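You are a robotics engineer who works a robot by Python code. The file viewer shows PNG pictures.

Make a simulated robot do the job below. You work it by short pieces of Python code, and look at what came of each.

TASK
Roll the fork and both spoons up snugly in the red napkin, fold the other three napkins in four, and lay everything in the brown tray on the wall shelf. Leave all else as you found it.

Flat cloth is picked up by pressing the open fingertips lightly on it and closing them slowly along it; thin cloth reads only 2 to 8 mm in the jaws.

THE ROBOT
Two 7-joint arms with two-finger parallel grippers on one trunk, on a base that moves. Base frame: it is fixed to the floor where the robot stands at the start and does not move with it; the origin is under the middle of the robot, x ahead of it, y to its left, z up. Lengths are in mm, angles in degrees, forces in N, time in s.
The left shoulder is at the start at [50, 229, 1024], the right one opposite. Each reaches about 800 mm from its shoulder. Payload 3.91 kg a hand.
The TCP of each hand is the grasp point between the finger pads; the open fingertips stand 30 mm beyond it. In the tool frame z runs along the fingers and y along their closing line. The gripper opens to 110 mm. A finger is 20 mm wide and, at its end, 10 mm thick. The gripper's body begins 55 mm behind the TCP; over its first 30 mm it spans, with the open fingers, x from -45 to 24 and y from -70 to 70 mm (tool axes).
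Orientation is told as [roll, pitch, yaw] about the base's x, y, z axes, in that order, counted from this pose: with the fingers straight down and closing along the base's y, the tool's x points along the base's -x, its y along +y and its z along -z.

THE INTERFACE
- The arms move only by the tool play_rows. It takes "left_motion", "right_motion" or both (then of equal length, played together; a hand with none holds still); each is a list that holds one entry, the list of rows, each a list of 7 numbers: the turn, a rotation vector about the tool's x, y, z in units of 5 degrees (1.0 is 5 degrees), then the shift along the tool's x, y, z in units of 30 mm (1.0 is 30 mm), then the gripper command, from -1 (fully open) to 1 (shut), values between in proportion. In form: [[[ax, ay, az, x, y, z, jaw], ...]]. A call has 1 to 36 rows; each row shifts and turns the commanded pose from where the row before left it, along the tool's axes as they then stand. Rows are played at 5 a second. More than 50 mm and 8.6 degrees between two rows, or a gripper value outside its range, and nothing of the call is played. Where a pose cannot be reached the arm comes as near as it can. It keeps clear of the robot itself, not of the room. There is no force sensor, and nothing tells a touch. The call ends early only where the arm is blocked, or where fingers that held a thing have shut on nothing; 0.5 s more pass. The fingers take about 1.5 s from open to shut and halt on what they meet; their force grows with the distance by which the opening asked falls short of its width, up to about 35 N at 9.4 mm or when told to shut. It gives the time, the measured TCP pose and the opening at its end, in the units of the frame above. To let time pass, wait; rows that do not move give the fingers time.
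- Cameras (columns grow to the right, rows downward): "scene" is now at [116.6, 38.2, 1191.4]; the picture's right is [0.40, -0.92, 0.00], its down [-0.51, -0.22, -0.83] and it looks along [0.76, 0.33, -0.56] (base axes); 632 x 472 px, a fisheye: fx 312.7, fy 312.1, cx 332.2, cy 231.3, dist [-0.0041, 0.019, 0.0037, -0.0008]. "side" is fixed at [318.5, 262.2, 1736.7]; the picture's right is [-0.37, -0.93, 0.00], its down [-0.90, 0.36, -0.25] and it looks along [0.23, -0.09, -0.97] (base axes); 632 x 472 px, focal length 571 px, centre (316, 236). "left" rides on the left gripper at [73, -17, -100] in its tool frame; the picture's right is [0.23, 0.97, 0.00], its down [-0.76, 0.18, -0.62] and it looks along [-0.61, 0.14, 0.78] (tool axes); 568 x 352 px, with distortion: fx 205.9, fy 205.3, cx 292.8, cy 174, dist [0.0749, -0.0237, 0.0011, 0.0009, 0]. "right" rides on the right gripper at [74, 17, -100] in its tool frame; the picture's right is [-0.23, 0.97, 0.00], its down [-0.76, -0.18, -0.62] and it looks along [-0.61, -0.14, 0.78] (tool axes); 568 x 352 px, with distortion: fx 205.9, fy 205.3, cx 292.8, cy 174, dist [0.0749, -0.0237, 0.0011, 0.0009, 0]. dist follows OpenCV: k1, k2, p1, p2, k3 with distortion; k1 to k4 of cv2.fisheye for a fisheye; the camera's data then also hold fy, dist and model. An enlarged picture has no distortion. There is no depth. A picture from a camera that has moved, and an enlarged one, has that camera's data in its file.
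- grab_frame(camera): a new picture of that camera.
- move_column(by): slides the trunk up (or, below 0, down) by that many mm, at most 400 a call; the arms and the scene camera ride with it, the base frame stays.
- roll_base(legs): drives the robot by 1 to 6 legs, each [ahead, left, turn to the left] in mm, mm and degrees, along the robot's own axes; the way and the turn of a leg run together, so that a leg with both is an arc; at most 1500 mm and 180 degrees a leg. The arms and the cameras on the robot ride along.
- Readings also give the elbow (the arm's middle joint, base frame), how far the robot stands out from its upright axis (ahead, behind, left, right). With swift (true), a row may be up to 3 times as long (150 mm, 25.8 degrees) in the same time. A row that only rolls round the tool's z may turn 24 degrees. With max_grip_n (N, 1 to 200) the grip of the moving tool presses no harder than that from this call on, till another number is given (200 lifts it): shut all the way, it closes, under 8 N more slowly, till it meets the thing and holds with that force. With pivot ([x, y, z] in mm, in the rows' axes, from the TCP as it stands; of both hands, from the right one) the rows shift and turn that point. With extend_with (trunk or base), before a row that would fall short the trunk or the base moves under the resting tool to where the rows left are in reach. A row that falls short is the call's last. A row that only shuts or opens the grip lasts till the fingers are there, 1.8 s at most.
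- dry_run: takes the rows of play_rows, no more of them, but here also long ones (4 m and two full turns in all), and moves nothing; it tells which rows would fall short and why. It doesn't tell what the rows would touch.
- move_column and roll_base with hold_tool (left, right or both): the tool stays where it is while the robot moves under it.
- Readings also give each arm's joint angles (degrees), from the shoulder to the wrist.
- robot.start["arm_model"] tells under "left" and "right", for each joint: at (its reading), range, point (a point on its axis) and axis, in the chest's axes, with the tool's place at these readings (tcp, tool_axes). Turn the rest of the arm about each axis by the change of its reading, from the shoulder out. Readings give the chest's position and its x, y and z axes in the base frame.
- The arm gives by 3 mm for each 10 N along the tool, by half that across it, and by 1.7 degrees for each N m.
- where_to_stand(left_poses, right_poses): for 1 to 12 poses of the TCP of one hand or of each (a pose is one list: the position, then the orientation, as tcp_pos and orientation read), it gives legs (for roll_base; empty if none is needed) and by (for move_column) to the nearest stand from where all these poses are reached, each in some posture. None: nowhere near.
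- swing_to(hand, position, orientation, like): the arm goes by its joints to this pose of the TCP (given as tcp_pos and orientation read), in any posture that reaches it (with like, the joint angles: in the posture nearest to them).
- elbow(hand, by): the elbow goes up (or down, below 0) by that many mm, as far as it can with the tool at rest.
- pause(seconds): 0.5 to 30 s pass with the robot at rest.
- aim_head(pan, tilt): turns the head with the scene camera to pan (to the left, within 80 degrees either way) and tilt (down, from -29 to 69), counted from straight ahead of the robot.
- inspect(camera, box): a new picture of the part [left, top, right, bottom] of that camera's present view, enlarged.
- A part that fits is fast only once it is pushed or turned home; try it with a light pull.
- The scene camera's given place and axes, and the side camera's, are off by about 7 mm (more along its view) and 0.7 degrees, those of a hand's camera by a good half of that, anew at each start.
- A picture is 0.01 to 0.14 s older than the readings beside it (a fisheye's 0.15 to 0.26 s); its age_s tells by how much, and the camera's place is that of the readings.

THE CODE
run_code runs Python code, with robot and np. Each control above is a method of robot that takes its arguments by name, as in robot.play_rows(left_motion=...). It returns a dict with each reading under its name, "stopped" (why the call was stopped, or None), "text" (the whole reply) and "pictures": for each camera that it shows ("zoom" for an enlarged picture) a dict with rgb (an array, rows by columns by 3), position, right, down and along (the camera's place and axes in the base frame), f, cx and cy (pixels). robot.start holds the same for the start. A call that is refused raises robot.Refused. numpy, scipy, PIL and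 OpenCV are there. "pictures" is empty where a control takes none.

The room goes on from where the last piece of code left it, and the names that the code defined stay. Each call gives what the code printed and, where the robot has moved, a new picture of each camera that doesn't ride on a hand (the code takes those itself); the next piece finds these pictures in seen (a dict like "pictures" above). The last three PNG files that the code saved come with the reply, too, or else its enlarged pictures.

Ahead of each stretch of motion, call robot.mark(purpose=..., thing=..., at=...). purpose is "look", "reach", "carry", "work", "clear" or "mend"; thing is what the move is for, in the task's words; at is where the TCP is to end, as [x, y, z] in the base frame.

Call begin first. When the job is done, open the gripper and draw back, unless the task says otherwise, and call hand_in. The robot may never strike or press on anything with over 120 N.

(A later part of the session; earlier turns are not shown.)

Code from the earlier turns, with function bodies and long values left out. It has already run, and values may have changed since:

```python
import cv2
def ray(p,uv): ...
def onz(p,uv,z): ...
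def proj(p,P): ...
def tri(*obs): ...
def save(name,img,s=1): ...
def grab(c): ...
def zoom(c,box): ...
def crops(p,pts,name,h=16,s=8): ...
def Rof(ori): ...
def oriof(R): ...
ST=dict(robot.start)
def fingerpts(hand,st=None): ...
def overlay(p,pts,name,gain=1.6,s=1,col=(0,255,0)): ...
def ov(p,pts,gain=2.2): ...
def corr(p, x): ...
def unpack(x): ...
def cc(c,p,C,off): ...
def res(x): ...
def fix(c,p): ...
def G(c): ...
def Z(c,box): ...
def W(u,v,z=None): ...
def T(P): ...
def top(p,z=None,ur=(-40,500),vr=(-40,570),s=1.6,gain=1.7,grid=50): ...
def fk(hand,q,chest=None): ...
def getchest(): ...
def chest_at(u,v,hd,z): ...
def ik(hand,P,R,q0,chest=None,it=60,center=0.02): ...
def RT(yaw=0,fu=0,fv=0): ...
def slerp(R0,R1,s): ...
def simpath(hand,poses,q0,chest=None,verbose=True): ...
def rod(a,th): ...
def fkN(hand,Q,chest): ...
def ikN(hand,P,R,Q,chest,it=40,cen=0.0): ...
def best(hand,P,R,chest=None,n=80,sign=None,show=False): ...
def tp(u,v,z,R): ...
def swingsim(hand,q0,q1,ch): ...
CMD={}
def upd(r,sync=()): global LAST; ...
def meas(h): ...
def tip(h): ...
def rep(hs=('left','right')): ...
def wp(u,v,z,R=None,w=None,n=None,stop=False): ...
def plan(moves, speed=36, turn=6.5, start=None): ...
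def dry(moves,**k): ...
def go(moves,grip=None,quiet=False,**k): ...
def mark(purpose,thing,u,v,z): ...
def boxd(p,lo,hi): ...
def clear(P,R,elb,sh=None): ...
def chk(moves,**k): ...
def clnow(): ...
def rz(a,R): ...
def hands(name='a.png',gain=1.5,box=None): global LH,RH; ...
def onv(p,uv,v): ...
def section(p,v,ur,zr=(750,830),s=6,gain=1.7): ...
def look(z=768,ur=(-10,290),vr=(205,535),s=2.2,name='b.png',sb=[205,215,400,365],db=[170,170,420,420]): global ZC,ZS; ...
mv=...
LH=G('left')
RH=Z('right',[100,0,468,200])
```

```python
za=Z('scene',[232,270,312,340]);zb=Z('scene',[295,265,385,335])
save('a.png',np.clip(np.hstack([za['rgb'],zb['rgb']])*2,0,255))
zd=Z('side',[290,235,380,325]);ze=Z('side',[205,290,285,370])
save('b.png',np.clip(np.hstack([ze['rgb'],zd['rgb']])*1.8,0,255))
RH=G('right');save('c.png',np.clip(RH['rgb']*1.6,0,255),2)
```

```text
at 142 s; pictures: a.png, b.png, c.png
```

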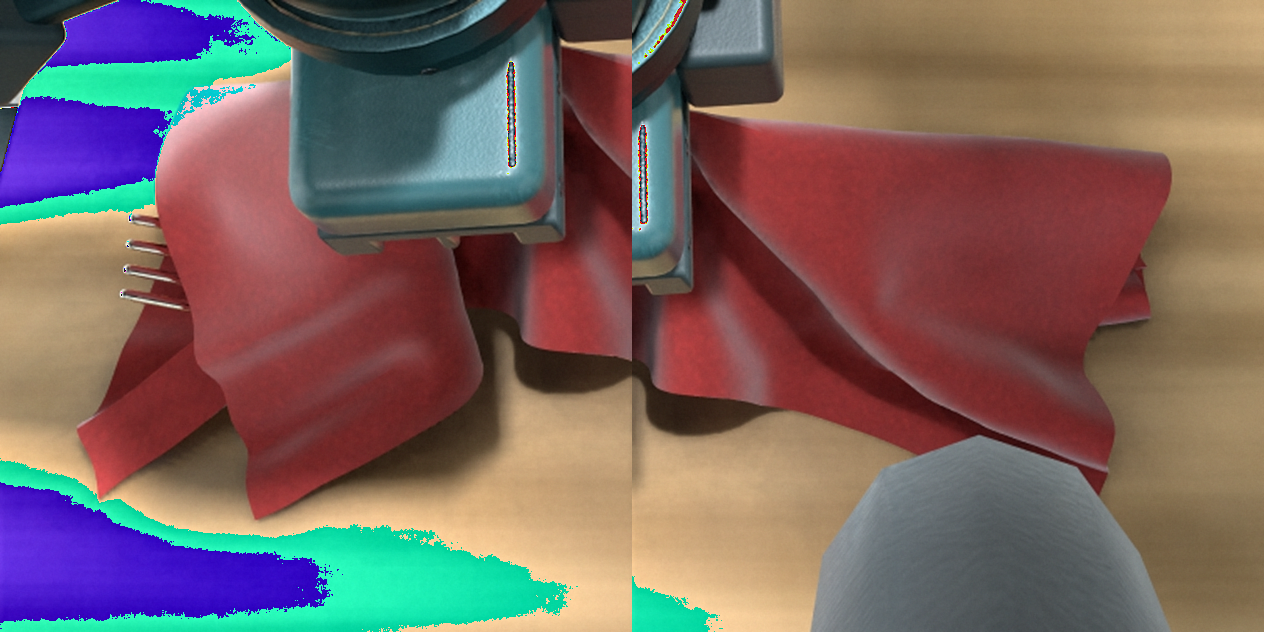

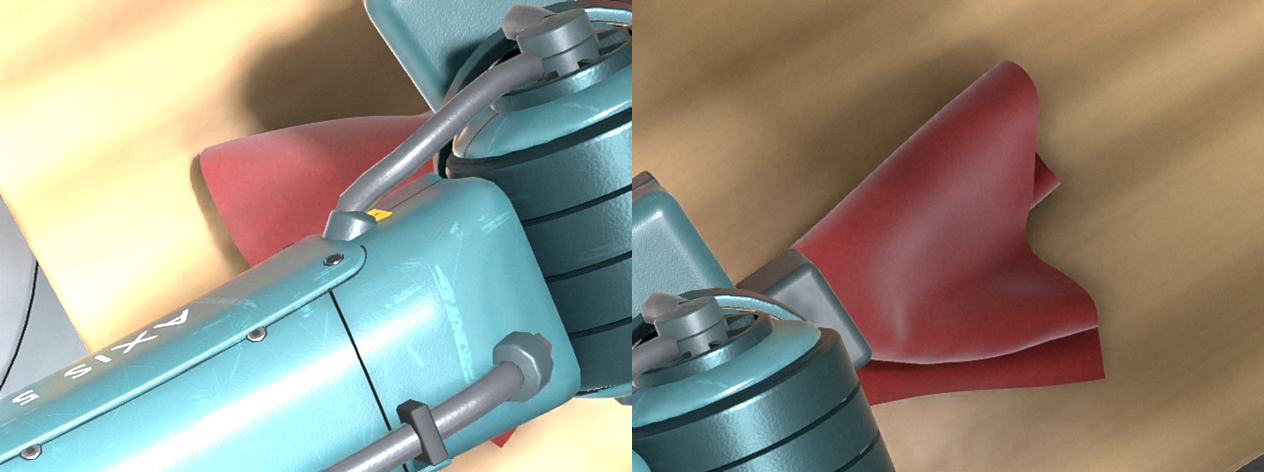

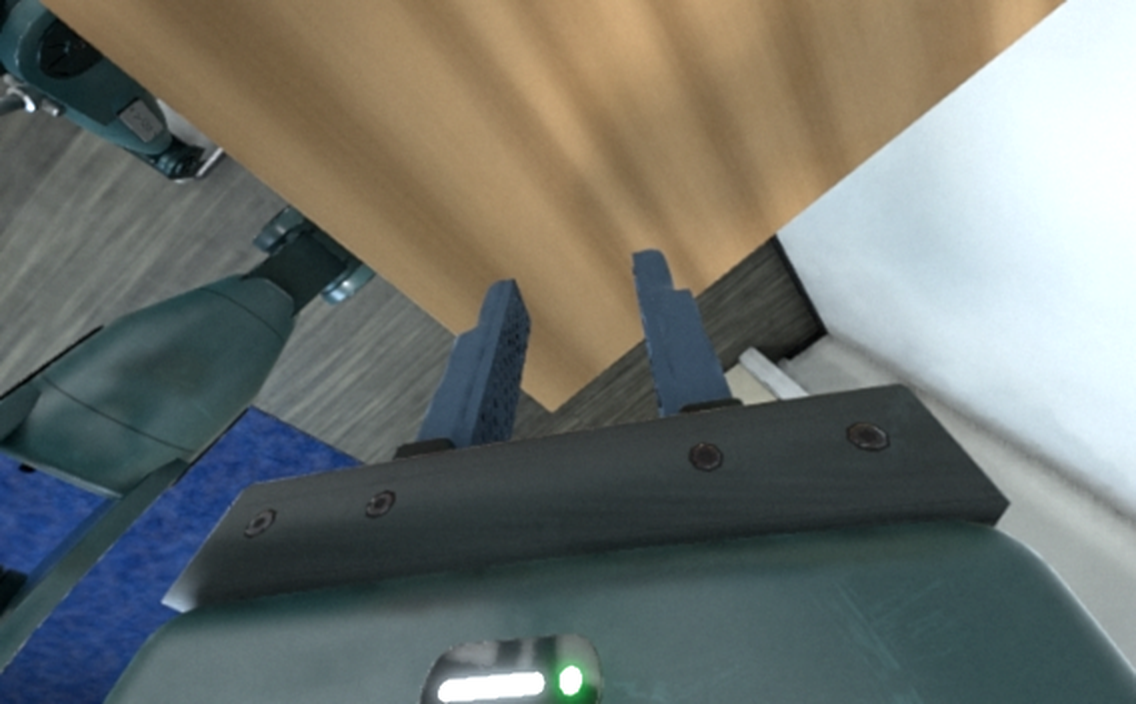

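```python
mark('mend','the red napkin',168,385,770)
go({'left':[wp(150,383,808,RT(-87,10),n=3),wp(168,385,770,RT(-87,-8),n=4)]},quiet=True)
go({'left':[wp(169,385,772,None,36,n=3),wp(176,392,830,RT(-87,0),40,n=3),wp(140,500,850,RT(-87,10),34,n=4)]})
look()
save('c.png',np.clip(ZC['rgb']*1.6,0,255))
```

```text
left tip [138.5 499.6 849.6] meas-cmd [-1.5 -0.5 -0.4] dR 0.3 w 34.5 q [  95.   50. -112.  118.   74.  -69.  -16.] elb [ -25.  757. 1158.]
t 146.9 stopped None chest [-288.6  303.1 1148. ]
at 147 s; pictures: scene, side, b.png, c.png
```

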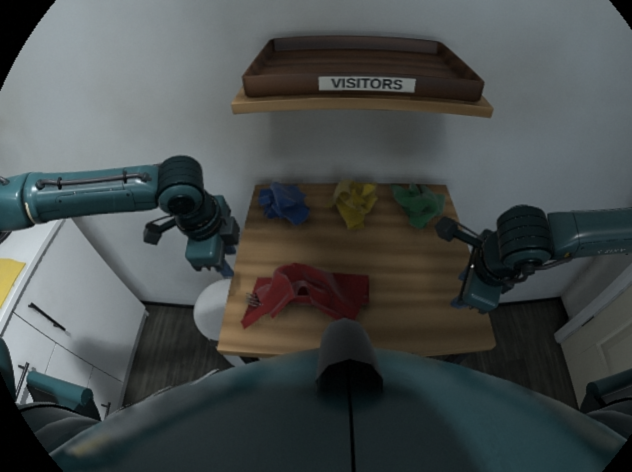

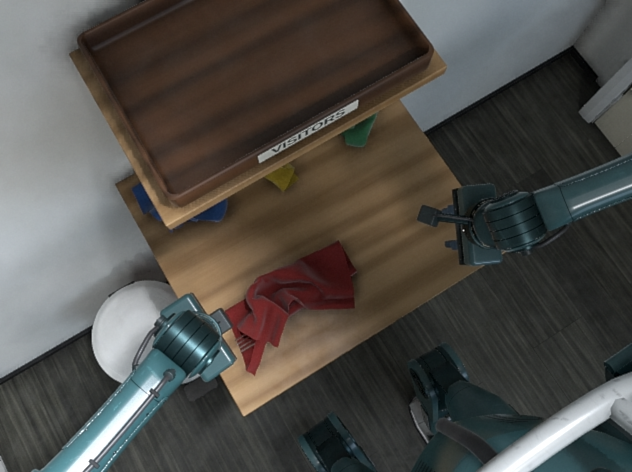

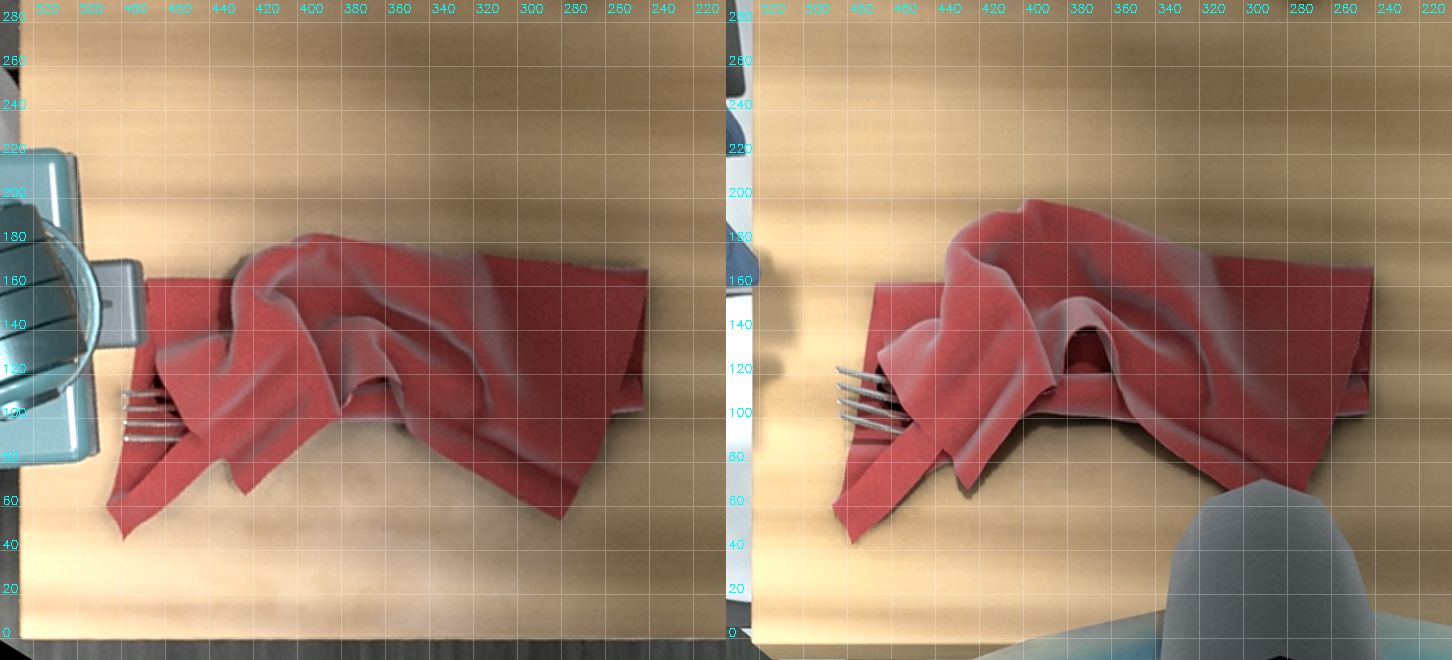

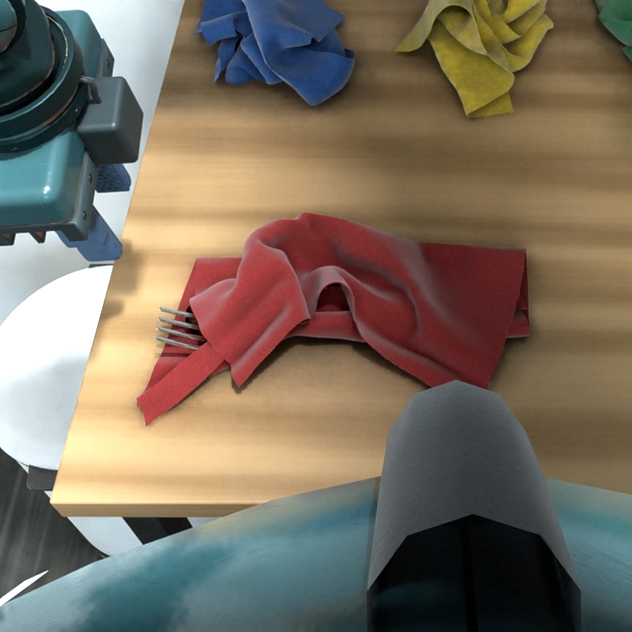

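```python
TOFF={'left':np.array([3.,1.5]),'right':np.array([0.,-2.])}
ZTOUCH={'left':761.7,'right':763.4}
def yaw_for(d,near):
    # yaw whose closing line is along d=(du,dv), nearest to 'near'
    y=np.degrees(np.arctan2(-d[0],d[1]))
    return y+180*round((near-y)/180)
def handtop(h,c,r=70,z=763,s=4.5,gain=1.5,zoomed=True):
    p=G(h);img=top(p,z=z,ur=(c[0]-r,c[0]+r),vr=(c[1]-r,c[1]+r),s=s,gain=gain,grid=10)
    for f in T(fingerpts(h)):
        cv2.circle(img,(int((c[1]+r-f[1])*s),int((c[0]+r-f[0])*s)),2,(0,255,0),-1)
    return img
dR=np.array([.967,.254]);cR=np.array([54,280.])+TOFF['right']+dR*(5+12)
mark('mend','the red napkin',*cR,762)
mv={'right':[wp(72,200,820,RT(-92,6),30,n=4),wp(cR[0],cR[1],782,RT(yaw_for(dR,-90)),24,n=4)],
    'left':[wp(115,485,835,RT(-92,5),30,n=4),wp(88,455,812,RT(-98,0,-8),26,n=4)]}
chk(mv);go(mv)
save('a.png',np.hstack([handtop('left',(80,440)),handtop('right',cR)]))
hands('b.png')
```

```text
right min shelf clearance 104 at row 7 of 8 end 104 margin 11 err 0.0 q [  86.   17. -113.  106. -101.   68.  -12.] elb [  63.    5. 1117.]
left min shelf clearance 76 at row 0 of 8 end 98 margin 26 err 0.0 q [  88.   47. -111.  117.   81.  -63.  -27.] elb [ -17.  748. 1132.]
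8 rows; every row is in reach
right tip [ 71.2 282.5 781.9] meas-cmd [ 0.8  0.2 -0.1] dR 0.2 w 25.5 q [  86.   16. -113.  106. -100.   68.  -12.] elb [  64.    5. 1117.]
left tip [ 86.7 454.5 811.9] meas-cmd [-1.2 -0.6 -0.1] dR 0.3 w 25.5 q [  88.   47. -111.  118.   81.  -64.  -27.] elb [ -17.  749. 1131.]
t 149.0 stopped None chest [-288.5  303.  1144.9]
at 149 s; pictures: scene, side, a.png, b.png
```

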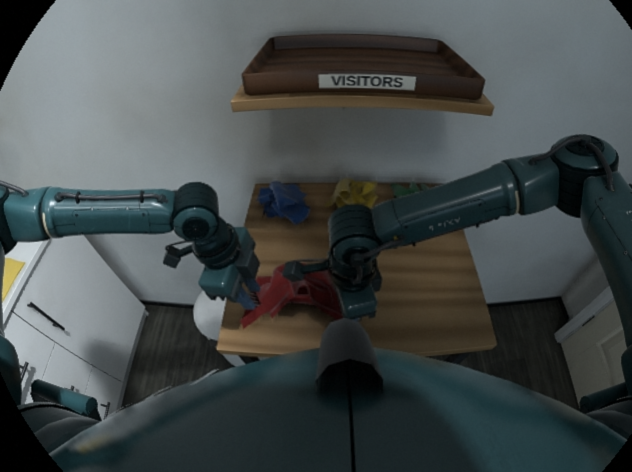

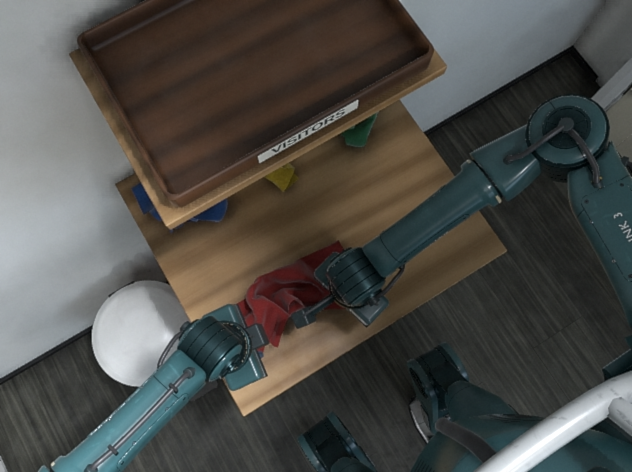

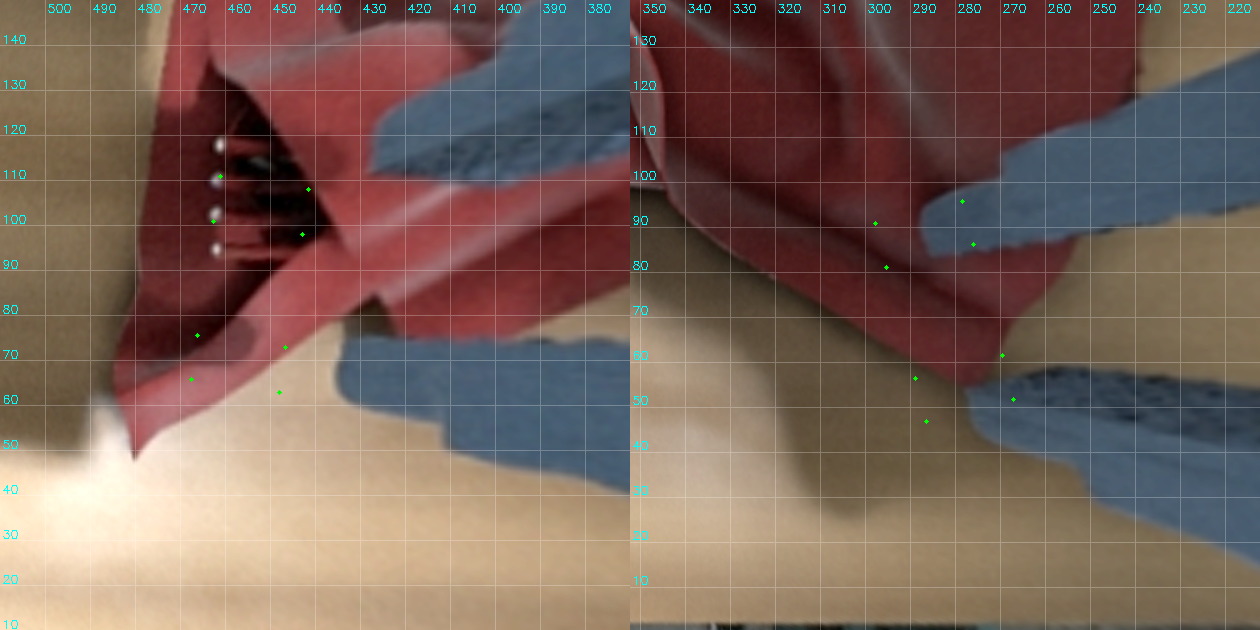

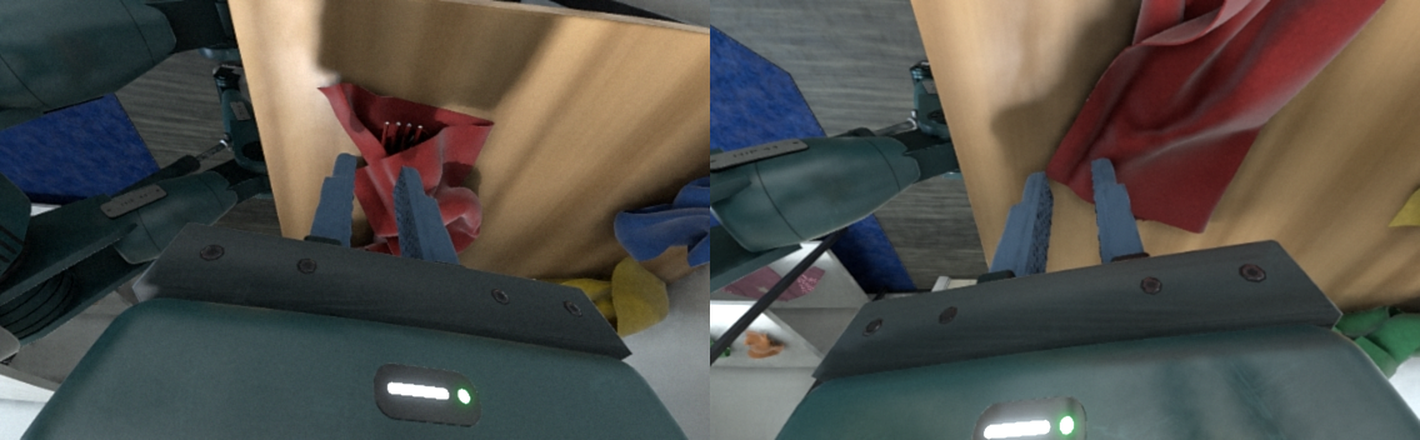

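```python
def pinch(spec,grip=20,w0=None):
    # spec: {hand:(centre uv, shift uv, z)}: press lightly, close along the cloth
    mv={}
    for h,(c,sh,z) in spec.items():
        c=np.array(c,float);sh=np.array(sh,float);w=w0 or CMD[h][2]
        mv[h]=[wp(*c,z+5,None,w,n=2),wp(*c,z,None,w,n=2),wp(*(c+sh*.5),z+.1,None,13,n=3),wp(*(c+sh),z+.4,None,0,n=3)]
    return go(mv,grip=grip)
pinch({'right':((70,280),dR*5,762.0)})
assert ST['right_gripper_width']>.8
dL=np.array([.985,-.17]);cL=np.array([66,424.])+TOFF['left']+dL*(2+11)
mv={'right':[wp(78,275,785,None,n=2),wp(92,245,812,RT(-85),n=4)],'left':[wp(86,445,806,RT(-99,0,-4),22,n=2),wp(*cL,788,RT(-100),22,n=4)]}
go(mv)
save('a.png',np.hstack([handtop('left',cL,z=766),handtop('right',(90,260))]))
hands('b.png',box=[170,60,420,220])
```

```text
right tip [ 75.6 281.5 763.2] meas-cmd [0.8 0.3 0.8] dR 0.1 w 1.7 q [  85.   15. -115.  103. -102.   66.  -13.] elb [  65.   10. 1111.]
t 152.2 stopped None chest [-289.   303.1 1146.8]
right tip [ 92.5 244.6 811.9] meas-cmd [ 0.5 -0.4 -0.1] dR 0.2 w 1.7 q [  90.   24. -112.  109.  -97.   69.   -9.] elb [  54.  -34. 1141.]
left tip [ 80.6 423.1 787.5] meas-cmd [-1.2 -0.3 -0.5] dR 0.2 w 22.6 q [  87.   35. -113.  114.   77.  -68.  -18.] elb [  25.  695. 1123.]
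t 153.9 stopped None chest [-288.7  303.1 1146.8]
at 154 s; pictures: scene, side, a.png, b.png
```

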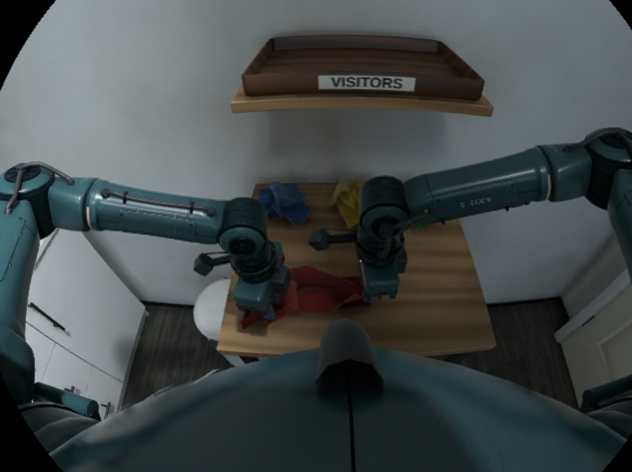

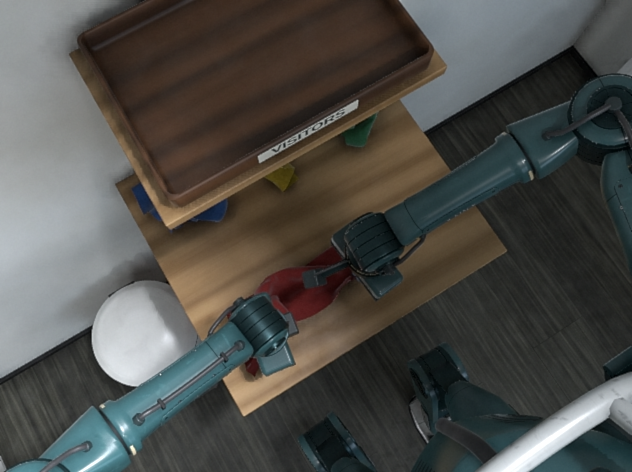

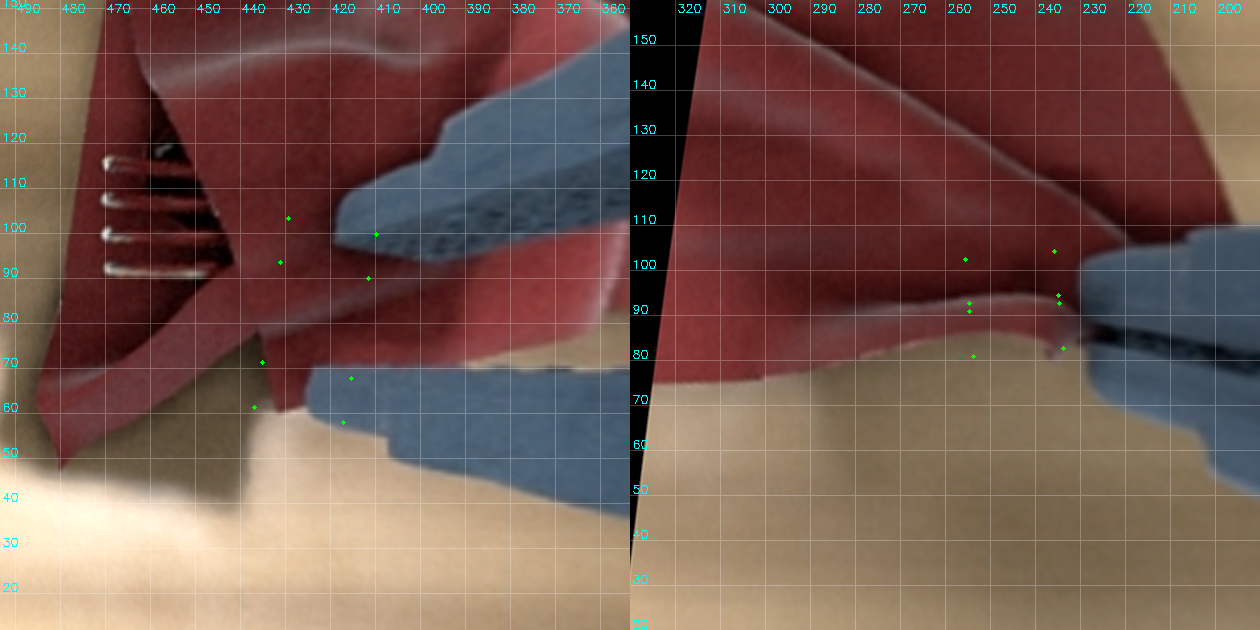

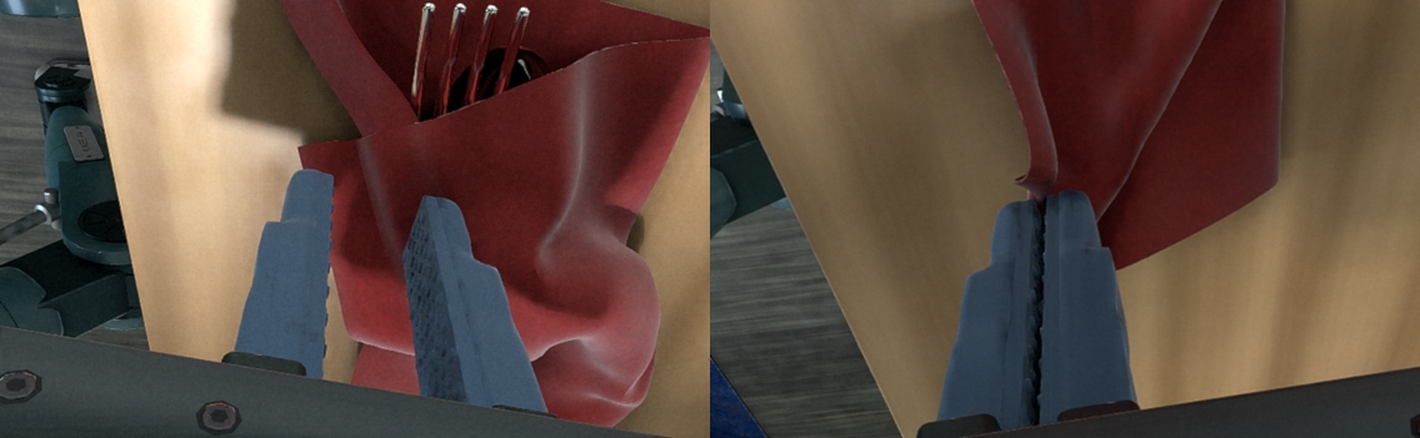

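```python
go({'left':[wp(67,427,778,RT(-115),20,n=3),wp(66,427,766,RT(-115),20,n=2)]})
hands('b.png',box=[200,80,390,200])
```

```text
left tip [ 64.5 427.1 765.6] meas-cmd [-1.4  0.1 -0.4] dR 0.2 w 19.4 q [  86.   34. -117.  115.   73.  -65.  -30.] elb [  24.  695. 1117.]
t 155.2 stopped None chest [-288.7  303.  1146. ]
at 155 s; pictures: scene, side, b.png
```

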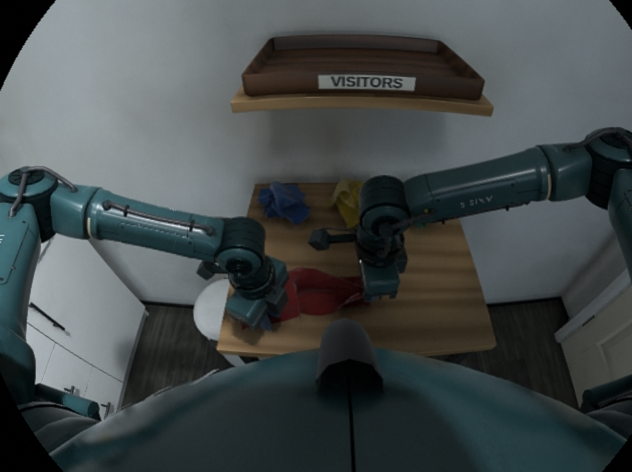

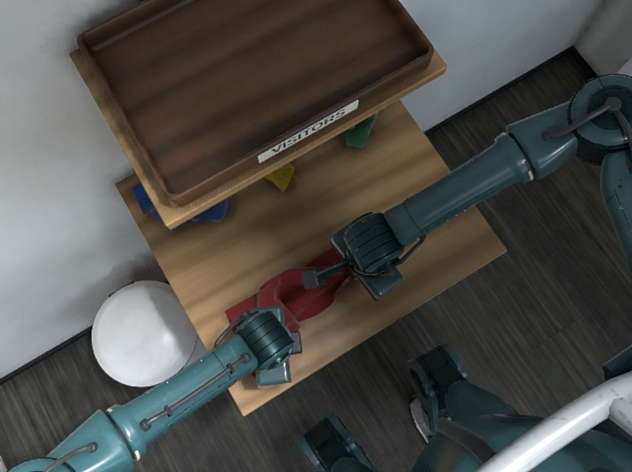

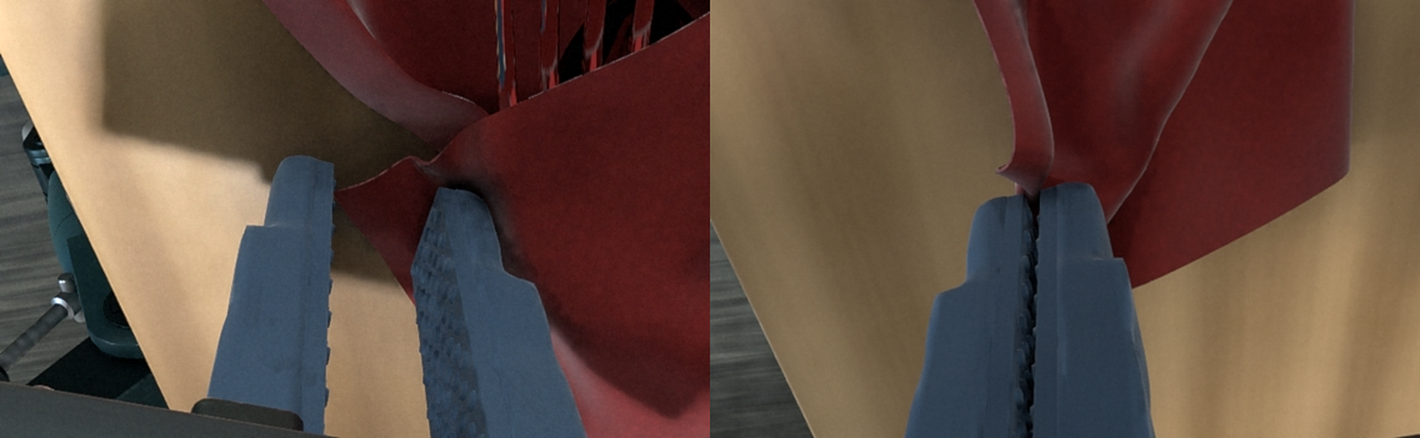

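```python
go({'left':[wp(66,427,760.7,None,20,n=2),wp(68,426,761,None,0,n=4)]},grip=20)
assert ST['left_gripper_width']>.7
mark('mend','the red napkin',150,490,850)
mv={'left':[wp(72,432,800,RT(-110,4),n=3),wp(105,465,842,RT(-95,12),n=3),wp(160,488,846,RT(-80,18),n=3)],
    'right':[wp(100,245,822,RT(-87,4),n=3),wp(125,244,842,RT(-93,12),n=3),wp(170,242,842,RT(-102,18),n=3)]}
chk(mv);go(mv)
look()
hands('a.png')
```

```text
left tip [ 66.2 425.7 761.4] meas-cmd [-1.9 -0.2  0.4] dR 0.2 w 1.7 q [  85.   34. -117.  115.   72.  -65.  -30.] elb [  24.  693. 1114.]
t 162.3 stopped None chest [-288.8  302.9 1146. ]
left min shelf clearance 84 at row 8 of 9 end 84 margin 19 err 0.0 q [  92.   48. -110.  118.   64.  -68.   -3.] elb [ -20.  752. 1147.]
right min shelf clearance 71 at row 8 of 9 end 71 margin 31 err 0.0 q [  93.   24. -111.  108. -113.   69.   13.] elb [  52.  -36. 1155.]
9 rows; every row is in reach
left tip [158.8 487.5 845.3] meas-cmd [-1.1 -0.4 -0.6] dR 0.4 w 1.7 q [  93.   48. -111.  119.   64.  -67.   -3.] elb [ -20.  752. 1149.]
right tip [170.7 241.7 841.9] meas-cmd [ 0.8 -0.5 -0. ] dR 0.3 w 1.7 q [  93.   25. -111.  108. -112.   69.   12.] elb [  52.  -37. 1154.]
t 164.6 stopped None chest [-288.6  302.8 1145.2]
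at 165 s; pictures: scene, side, b.png, a.png
```

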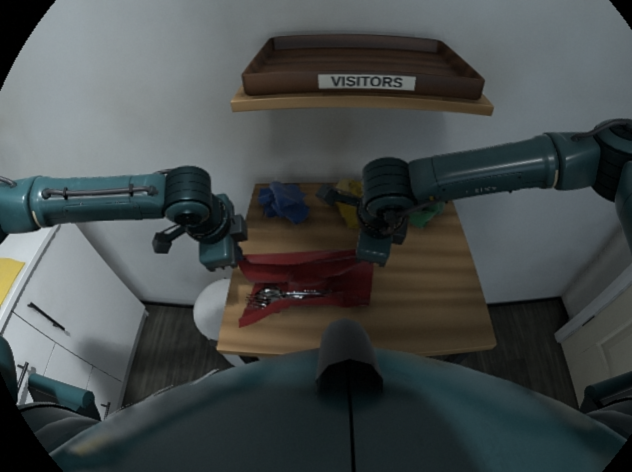

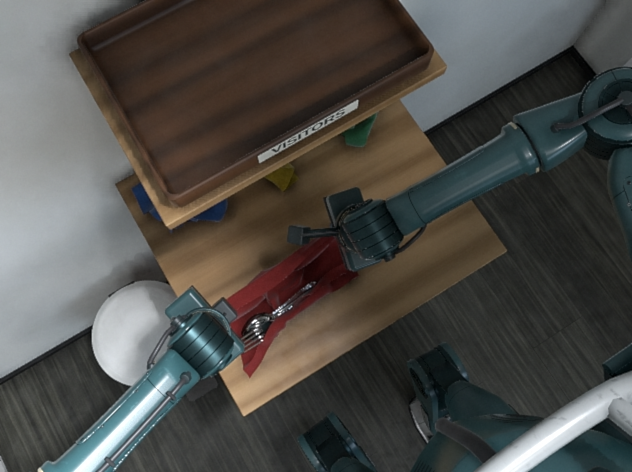

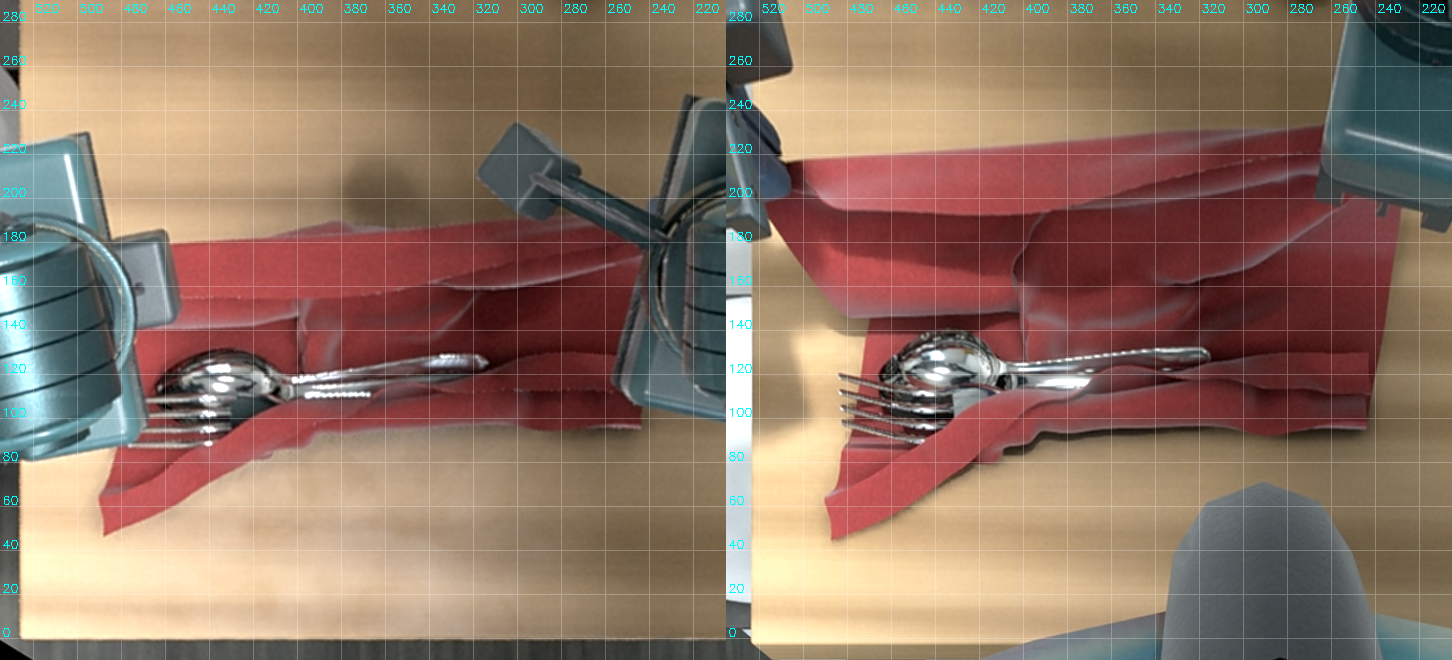

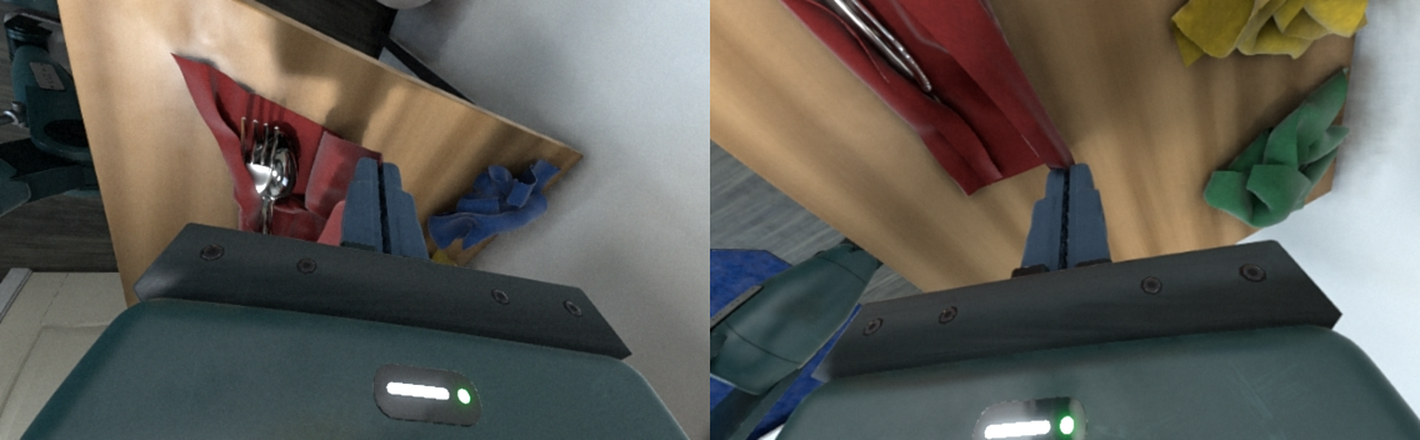

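```python
mark('mend','the red napkin',268,505,766)
mv={'left':[wp(205,500,832,RT(-68,20),n=3),wp(250,505,795,RT(-55,12),n=3),wp(270,505,767,RT(-48,4),n=3)],
    'right':[wp(208,250,830,RT(-113,20),n=3),wp(248,254,795,RT(-125,12),n=3),wp(264,254,768,RT(-132,4),n=3)]}
chk(mv);go(mv)
look()
hands('a.png')
```

```text
left min shelf clearance 50 at row 4 of 9 end 76 margin 28 err 0.0 q [  81.   31. -105.   71.   86.  -66.   -5.] elb [  32.  675. 1095.]
right min shelf clearance 36 at row 5 of 9 end 40 margin 34 err 0.0 q [  80.   11. -104.   63.  -95.   69.    7.] elb [  65.   37. 1085.]
9 rows; every row is in reach
left tip [268.6 502.7 766.3] meas-cmd [-1.3 -2.1 -0.7] dR 0.5 w 1.7 q [  80.   31. -105.   71.   86.  -66.   -6.] elb [  32.  675. 1095.]
right tip [264.6 255.1 769.2] meas-cmd [0.6 1.1 1.2] dR 0.2 w 1.7 q [  80.   10. -105.   62.  -95.   68.    7.] elb [  65.   39. 1088.]
t 167.1 stopped None chest [-288.8  303.3 1146.2]
at 167 s; pictures: scene, side, b.png, a.png
```

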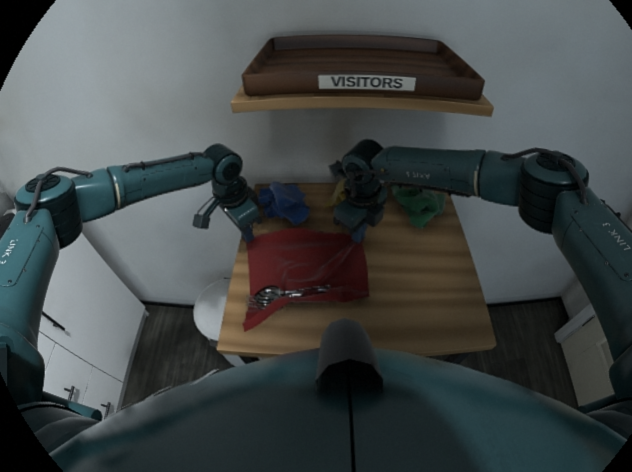

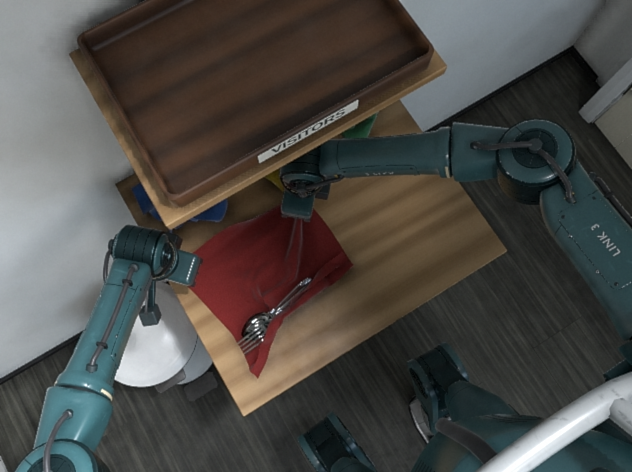

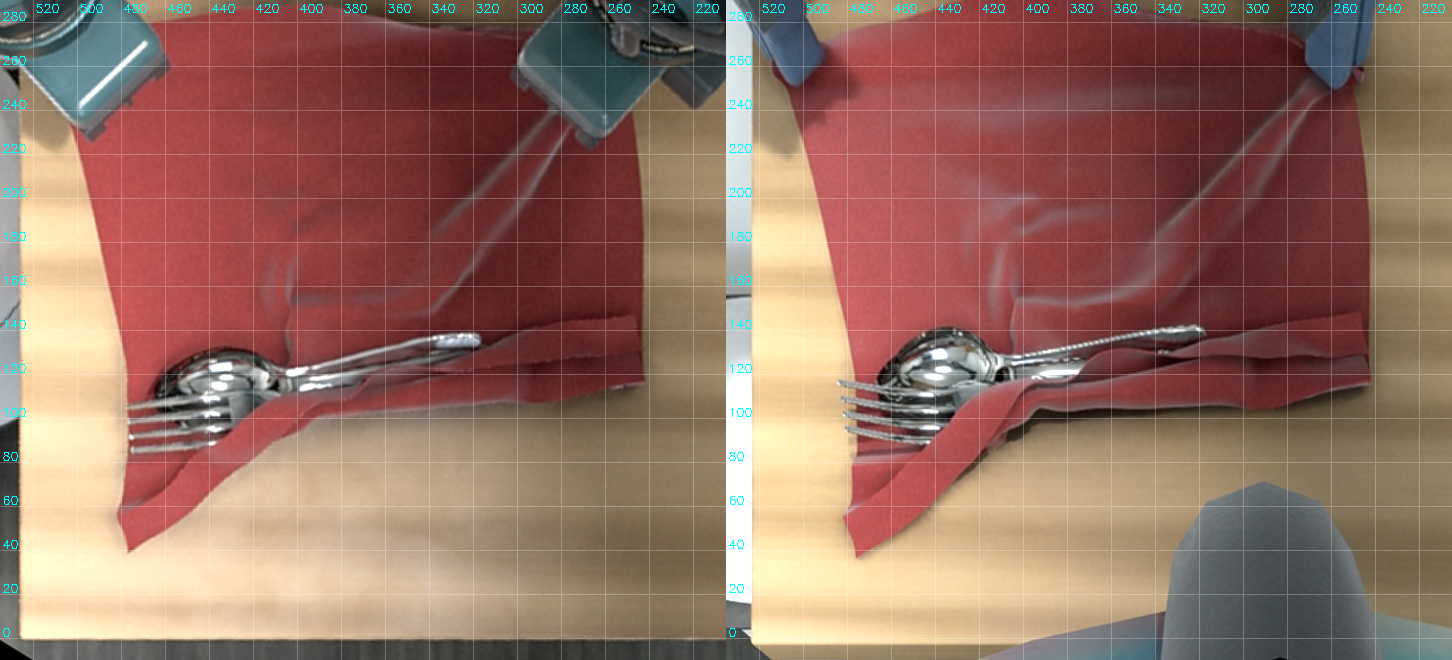

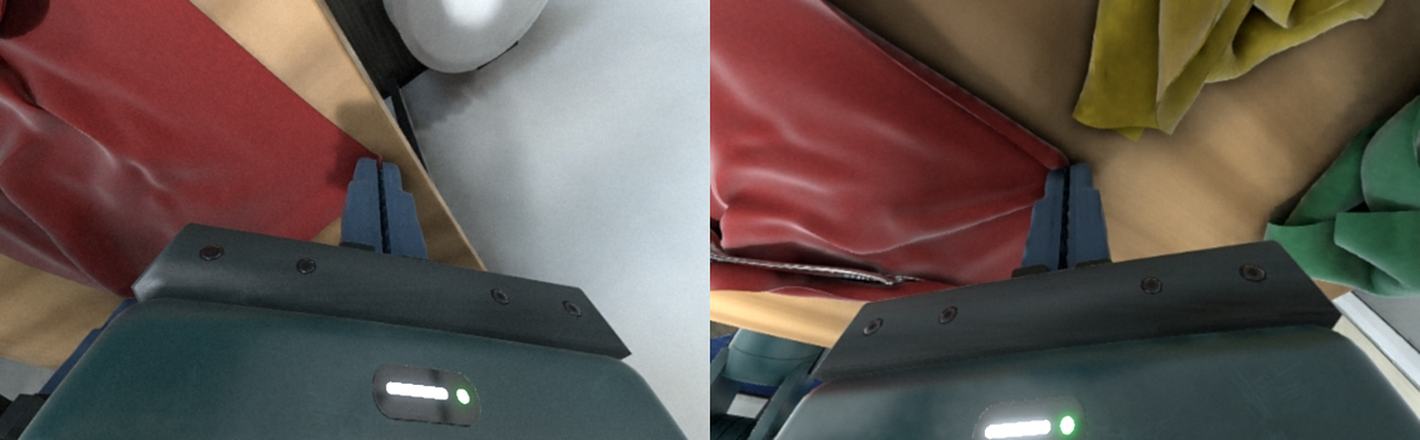

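```python
mark('mend','the red napkin',52,475,762)
dL=np.array([.95,-.31]);cL=np.array([38,477.])+TOFF['left']+dL*(1+10)
go({'left':[wp(270,503,768,None,18,n=3)],'right':[wp(264,255,769,None,18,n=3)]},quiet=True)
mv={'left':[wp(262,503,797,RT(-55,8),20,n=2),wp(120,490,815,RT(-92,4),20,n=5),wp(*cL,782,RT(-108),20,n=4)],
    'right':[wp(256,255,797,RT(-126,8),22,n=2),wp(165,254,800,RT(-98,4),28,n=5),wp(135,253,783,RT(-85),28,n=4)]}
chk(mv);go(mv)
save('a.png',np.hstack([handtop('left',cL,z=763),handtop('right',(135,260),z=768)]))
look()
```

```text
left min shelf clearance 41 at row 3 of 12 end 141 margin 22 err 0.0 q [  85.   46. -114.  122.   71.  -69.  -28.] elb [ -14.  745. 1117.]
right min shelf clearance 24 at row 1 of 12 end 75 margin 35 err 0.0 q [  84.   21. -109.   96.  -98.   70.  -17.] elb [  57.  -17. 1111.]
12 rows; every row is in reach
left tip [ 49.9 474.8 781.4] meas-cmd [-1.6 -0.1 -0.6] dR 0.3 w 18.3 q [  86.   46. -116.  123.   71.  -68.  -28.] elb [ -14.  744. 1121.]
right tip [134.8 252.  782.7] meas-cmd [-0.2 -1.  -0.3] dR 0.2 w 26.7 q [  84.   21. -109.   96.  -98.   70.  -17.] elb [  56.  -18. 1110.]
t 171.5 stopped None chest [-288.6  302.9 1145.4]
at 172 s; pictures: scene, side, a.png, b.png
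```

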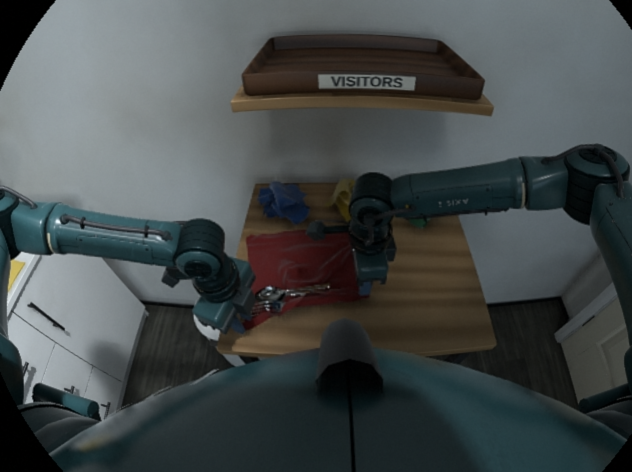

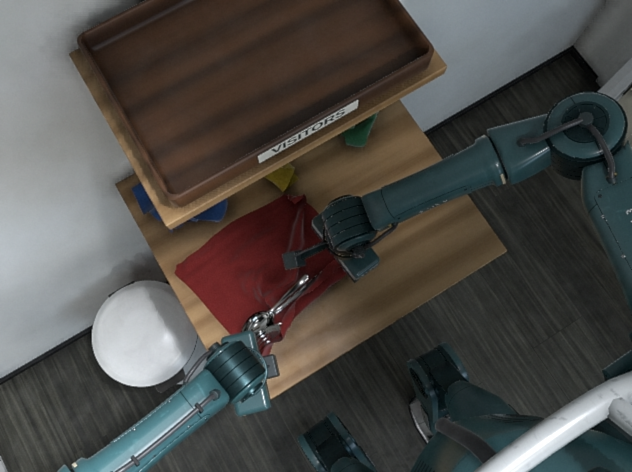

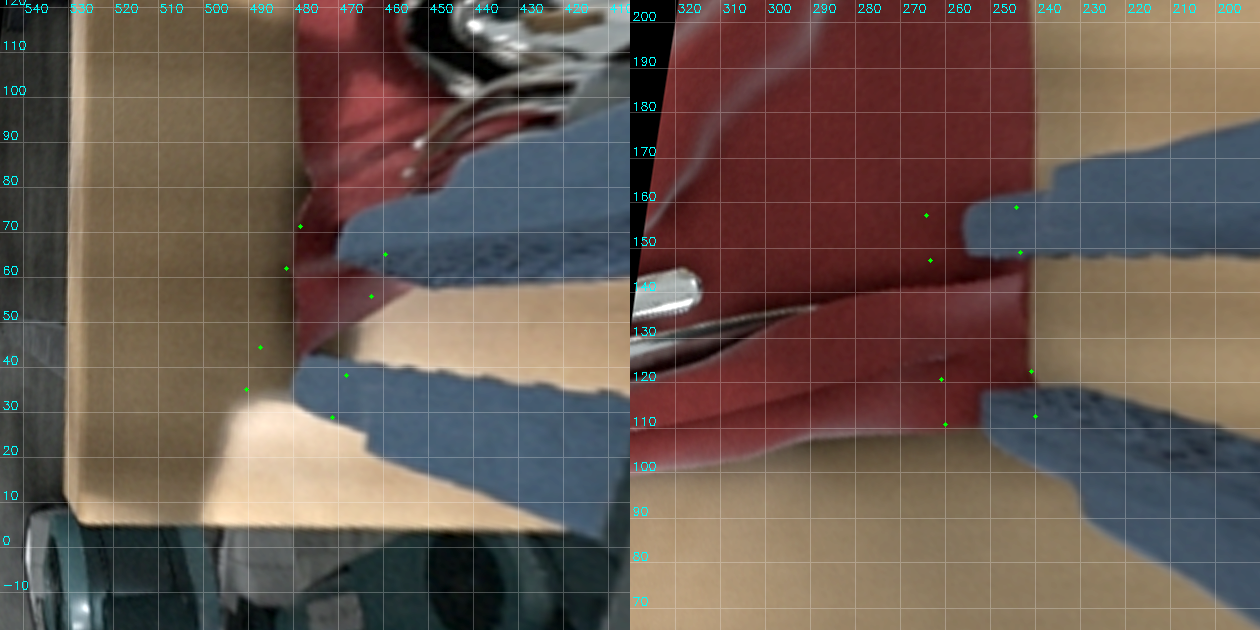

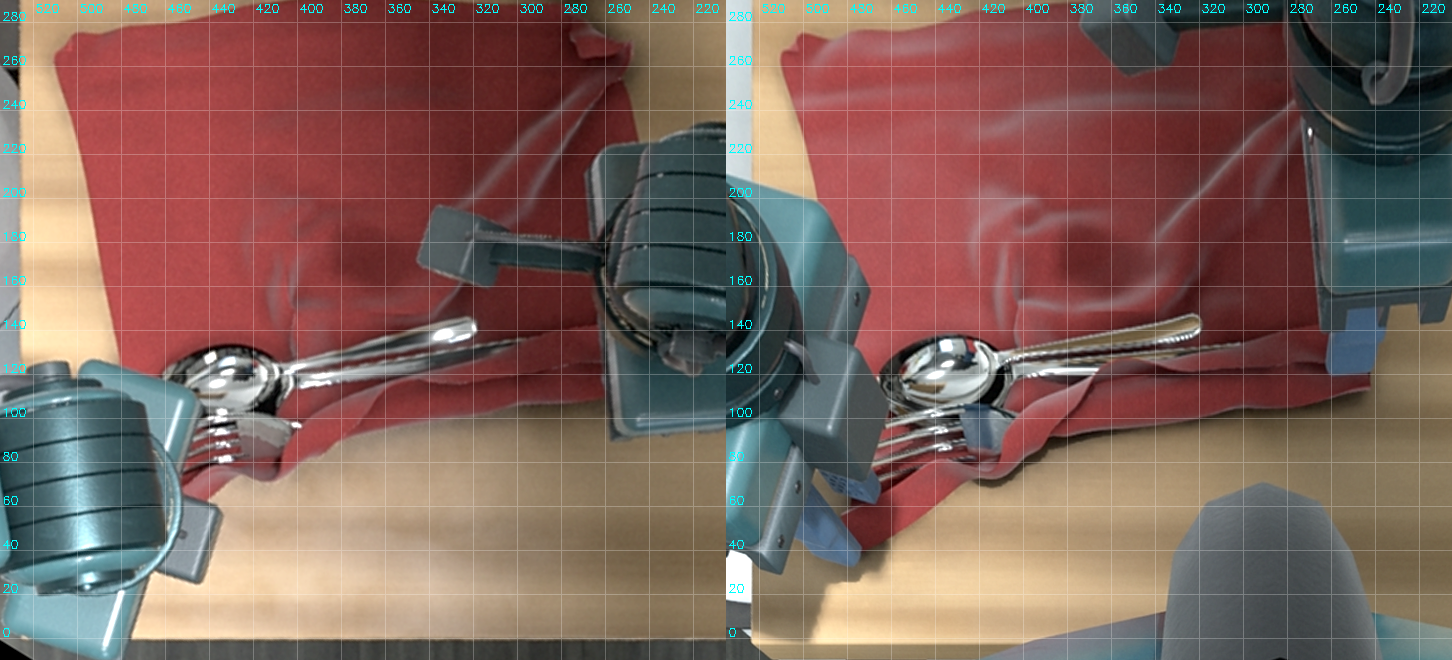

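```python
mv={'left':[wp(47.5,478,768,None,20,n=2),wp(47.5,478,760.7,None,20,n=2),wp(50,477.2,761,None,0,n=4)],
    'right':[wp(135,255,772,None,27,n=2),wp(135,255,766.7,None,27,n=2),wp(132,255,766.7,None,0,n=4)]}
go(mv,grip=20)
hands('a.png',box=[200,80,390,200],gain=1.7)
```

```text
left tip [ 48.8 477.2 761.3] meas-cmd [-1.3 -0.   0.3] dR 0.3 w 0.0 q [  83.   46. -117.  121.   68.  -66.  -27.] elb [ -14.  742. 1110.]
right tip [132.  254.2 766.8] meas-cmd [ 0.  -0.9  0.1] dR 0.1 w 1.7 q [  83.   20. -110.   95.  -99.   68.  -17.] elb [  57.  -14. 1101.]
t 175.5 stopped None chest [-288.9  303.  1145.4]
at 176 s; pictures: scene, side, a.png
```

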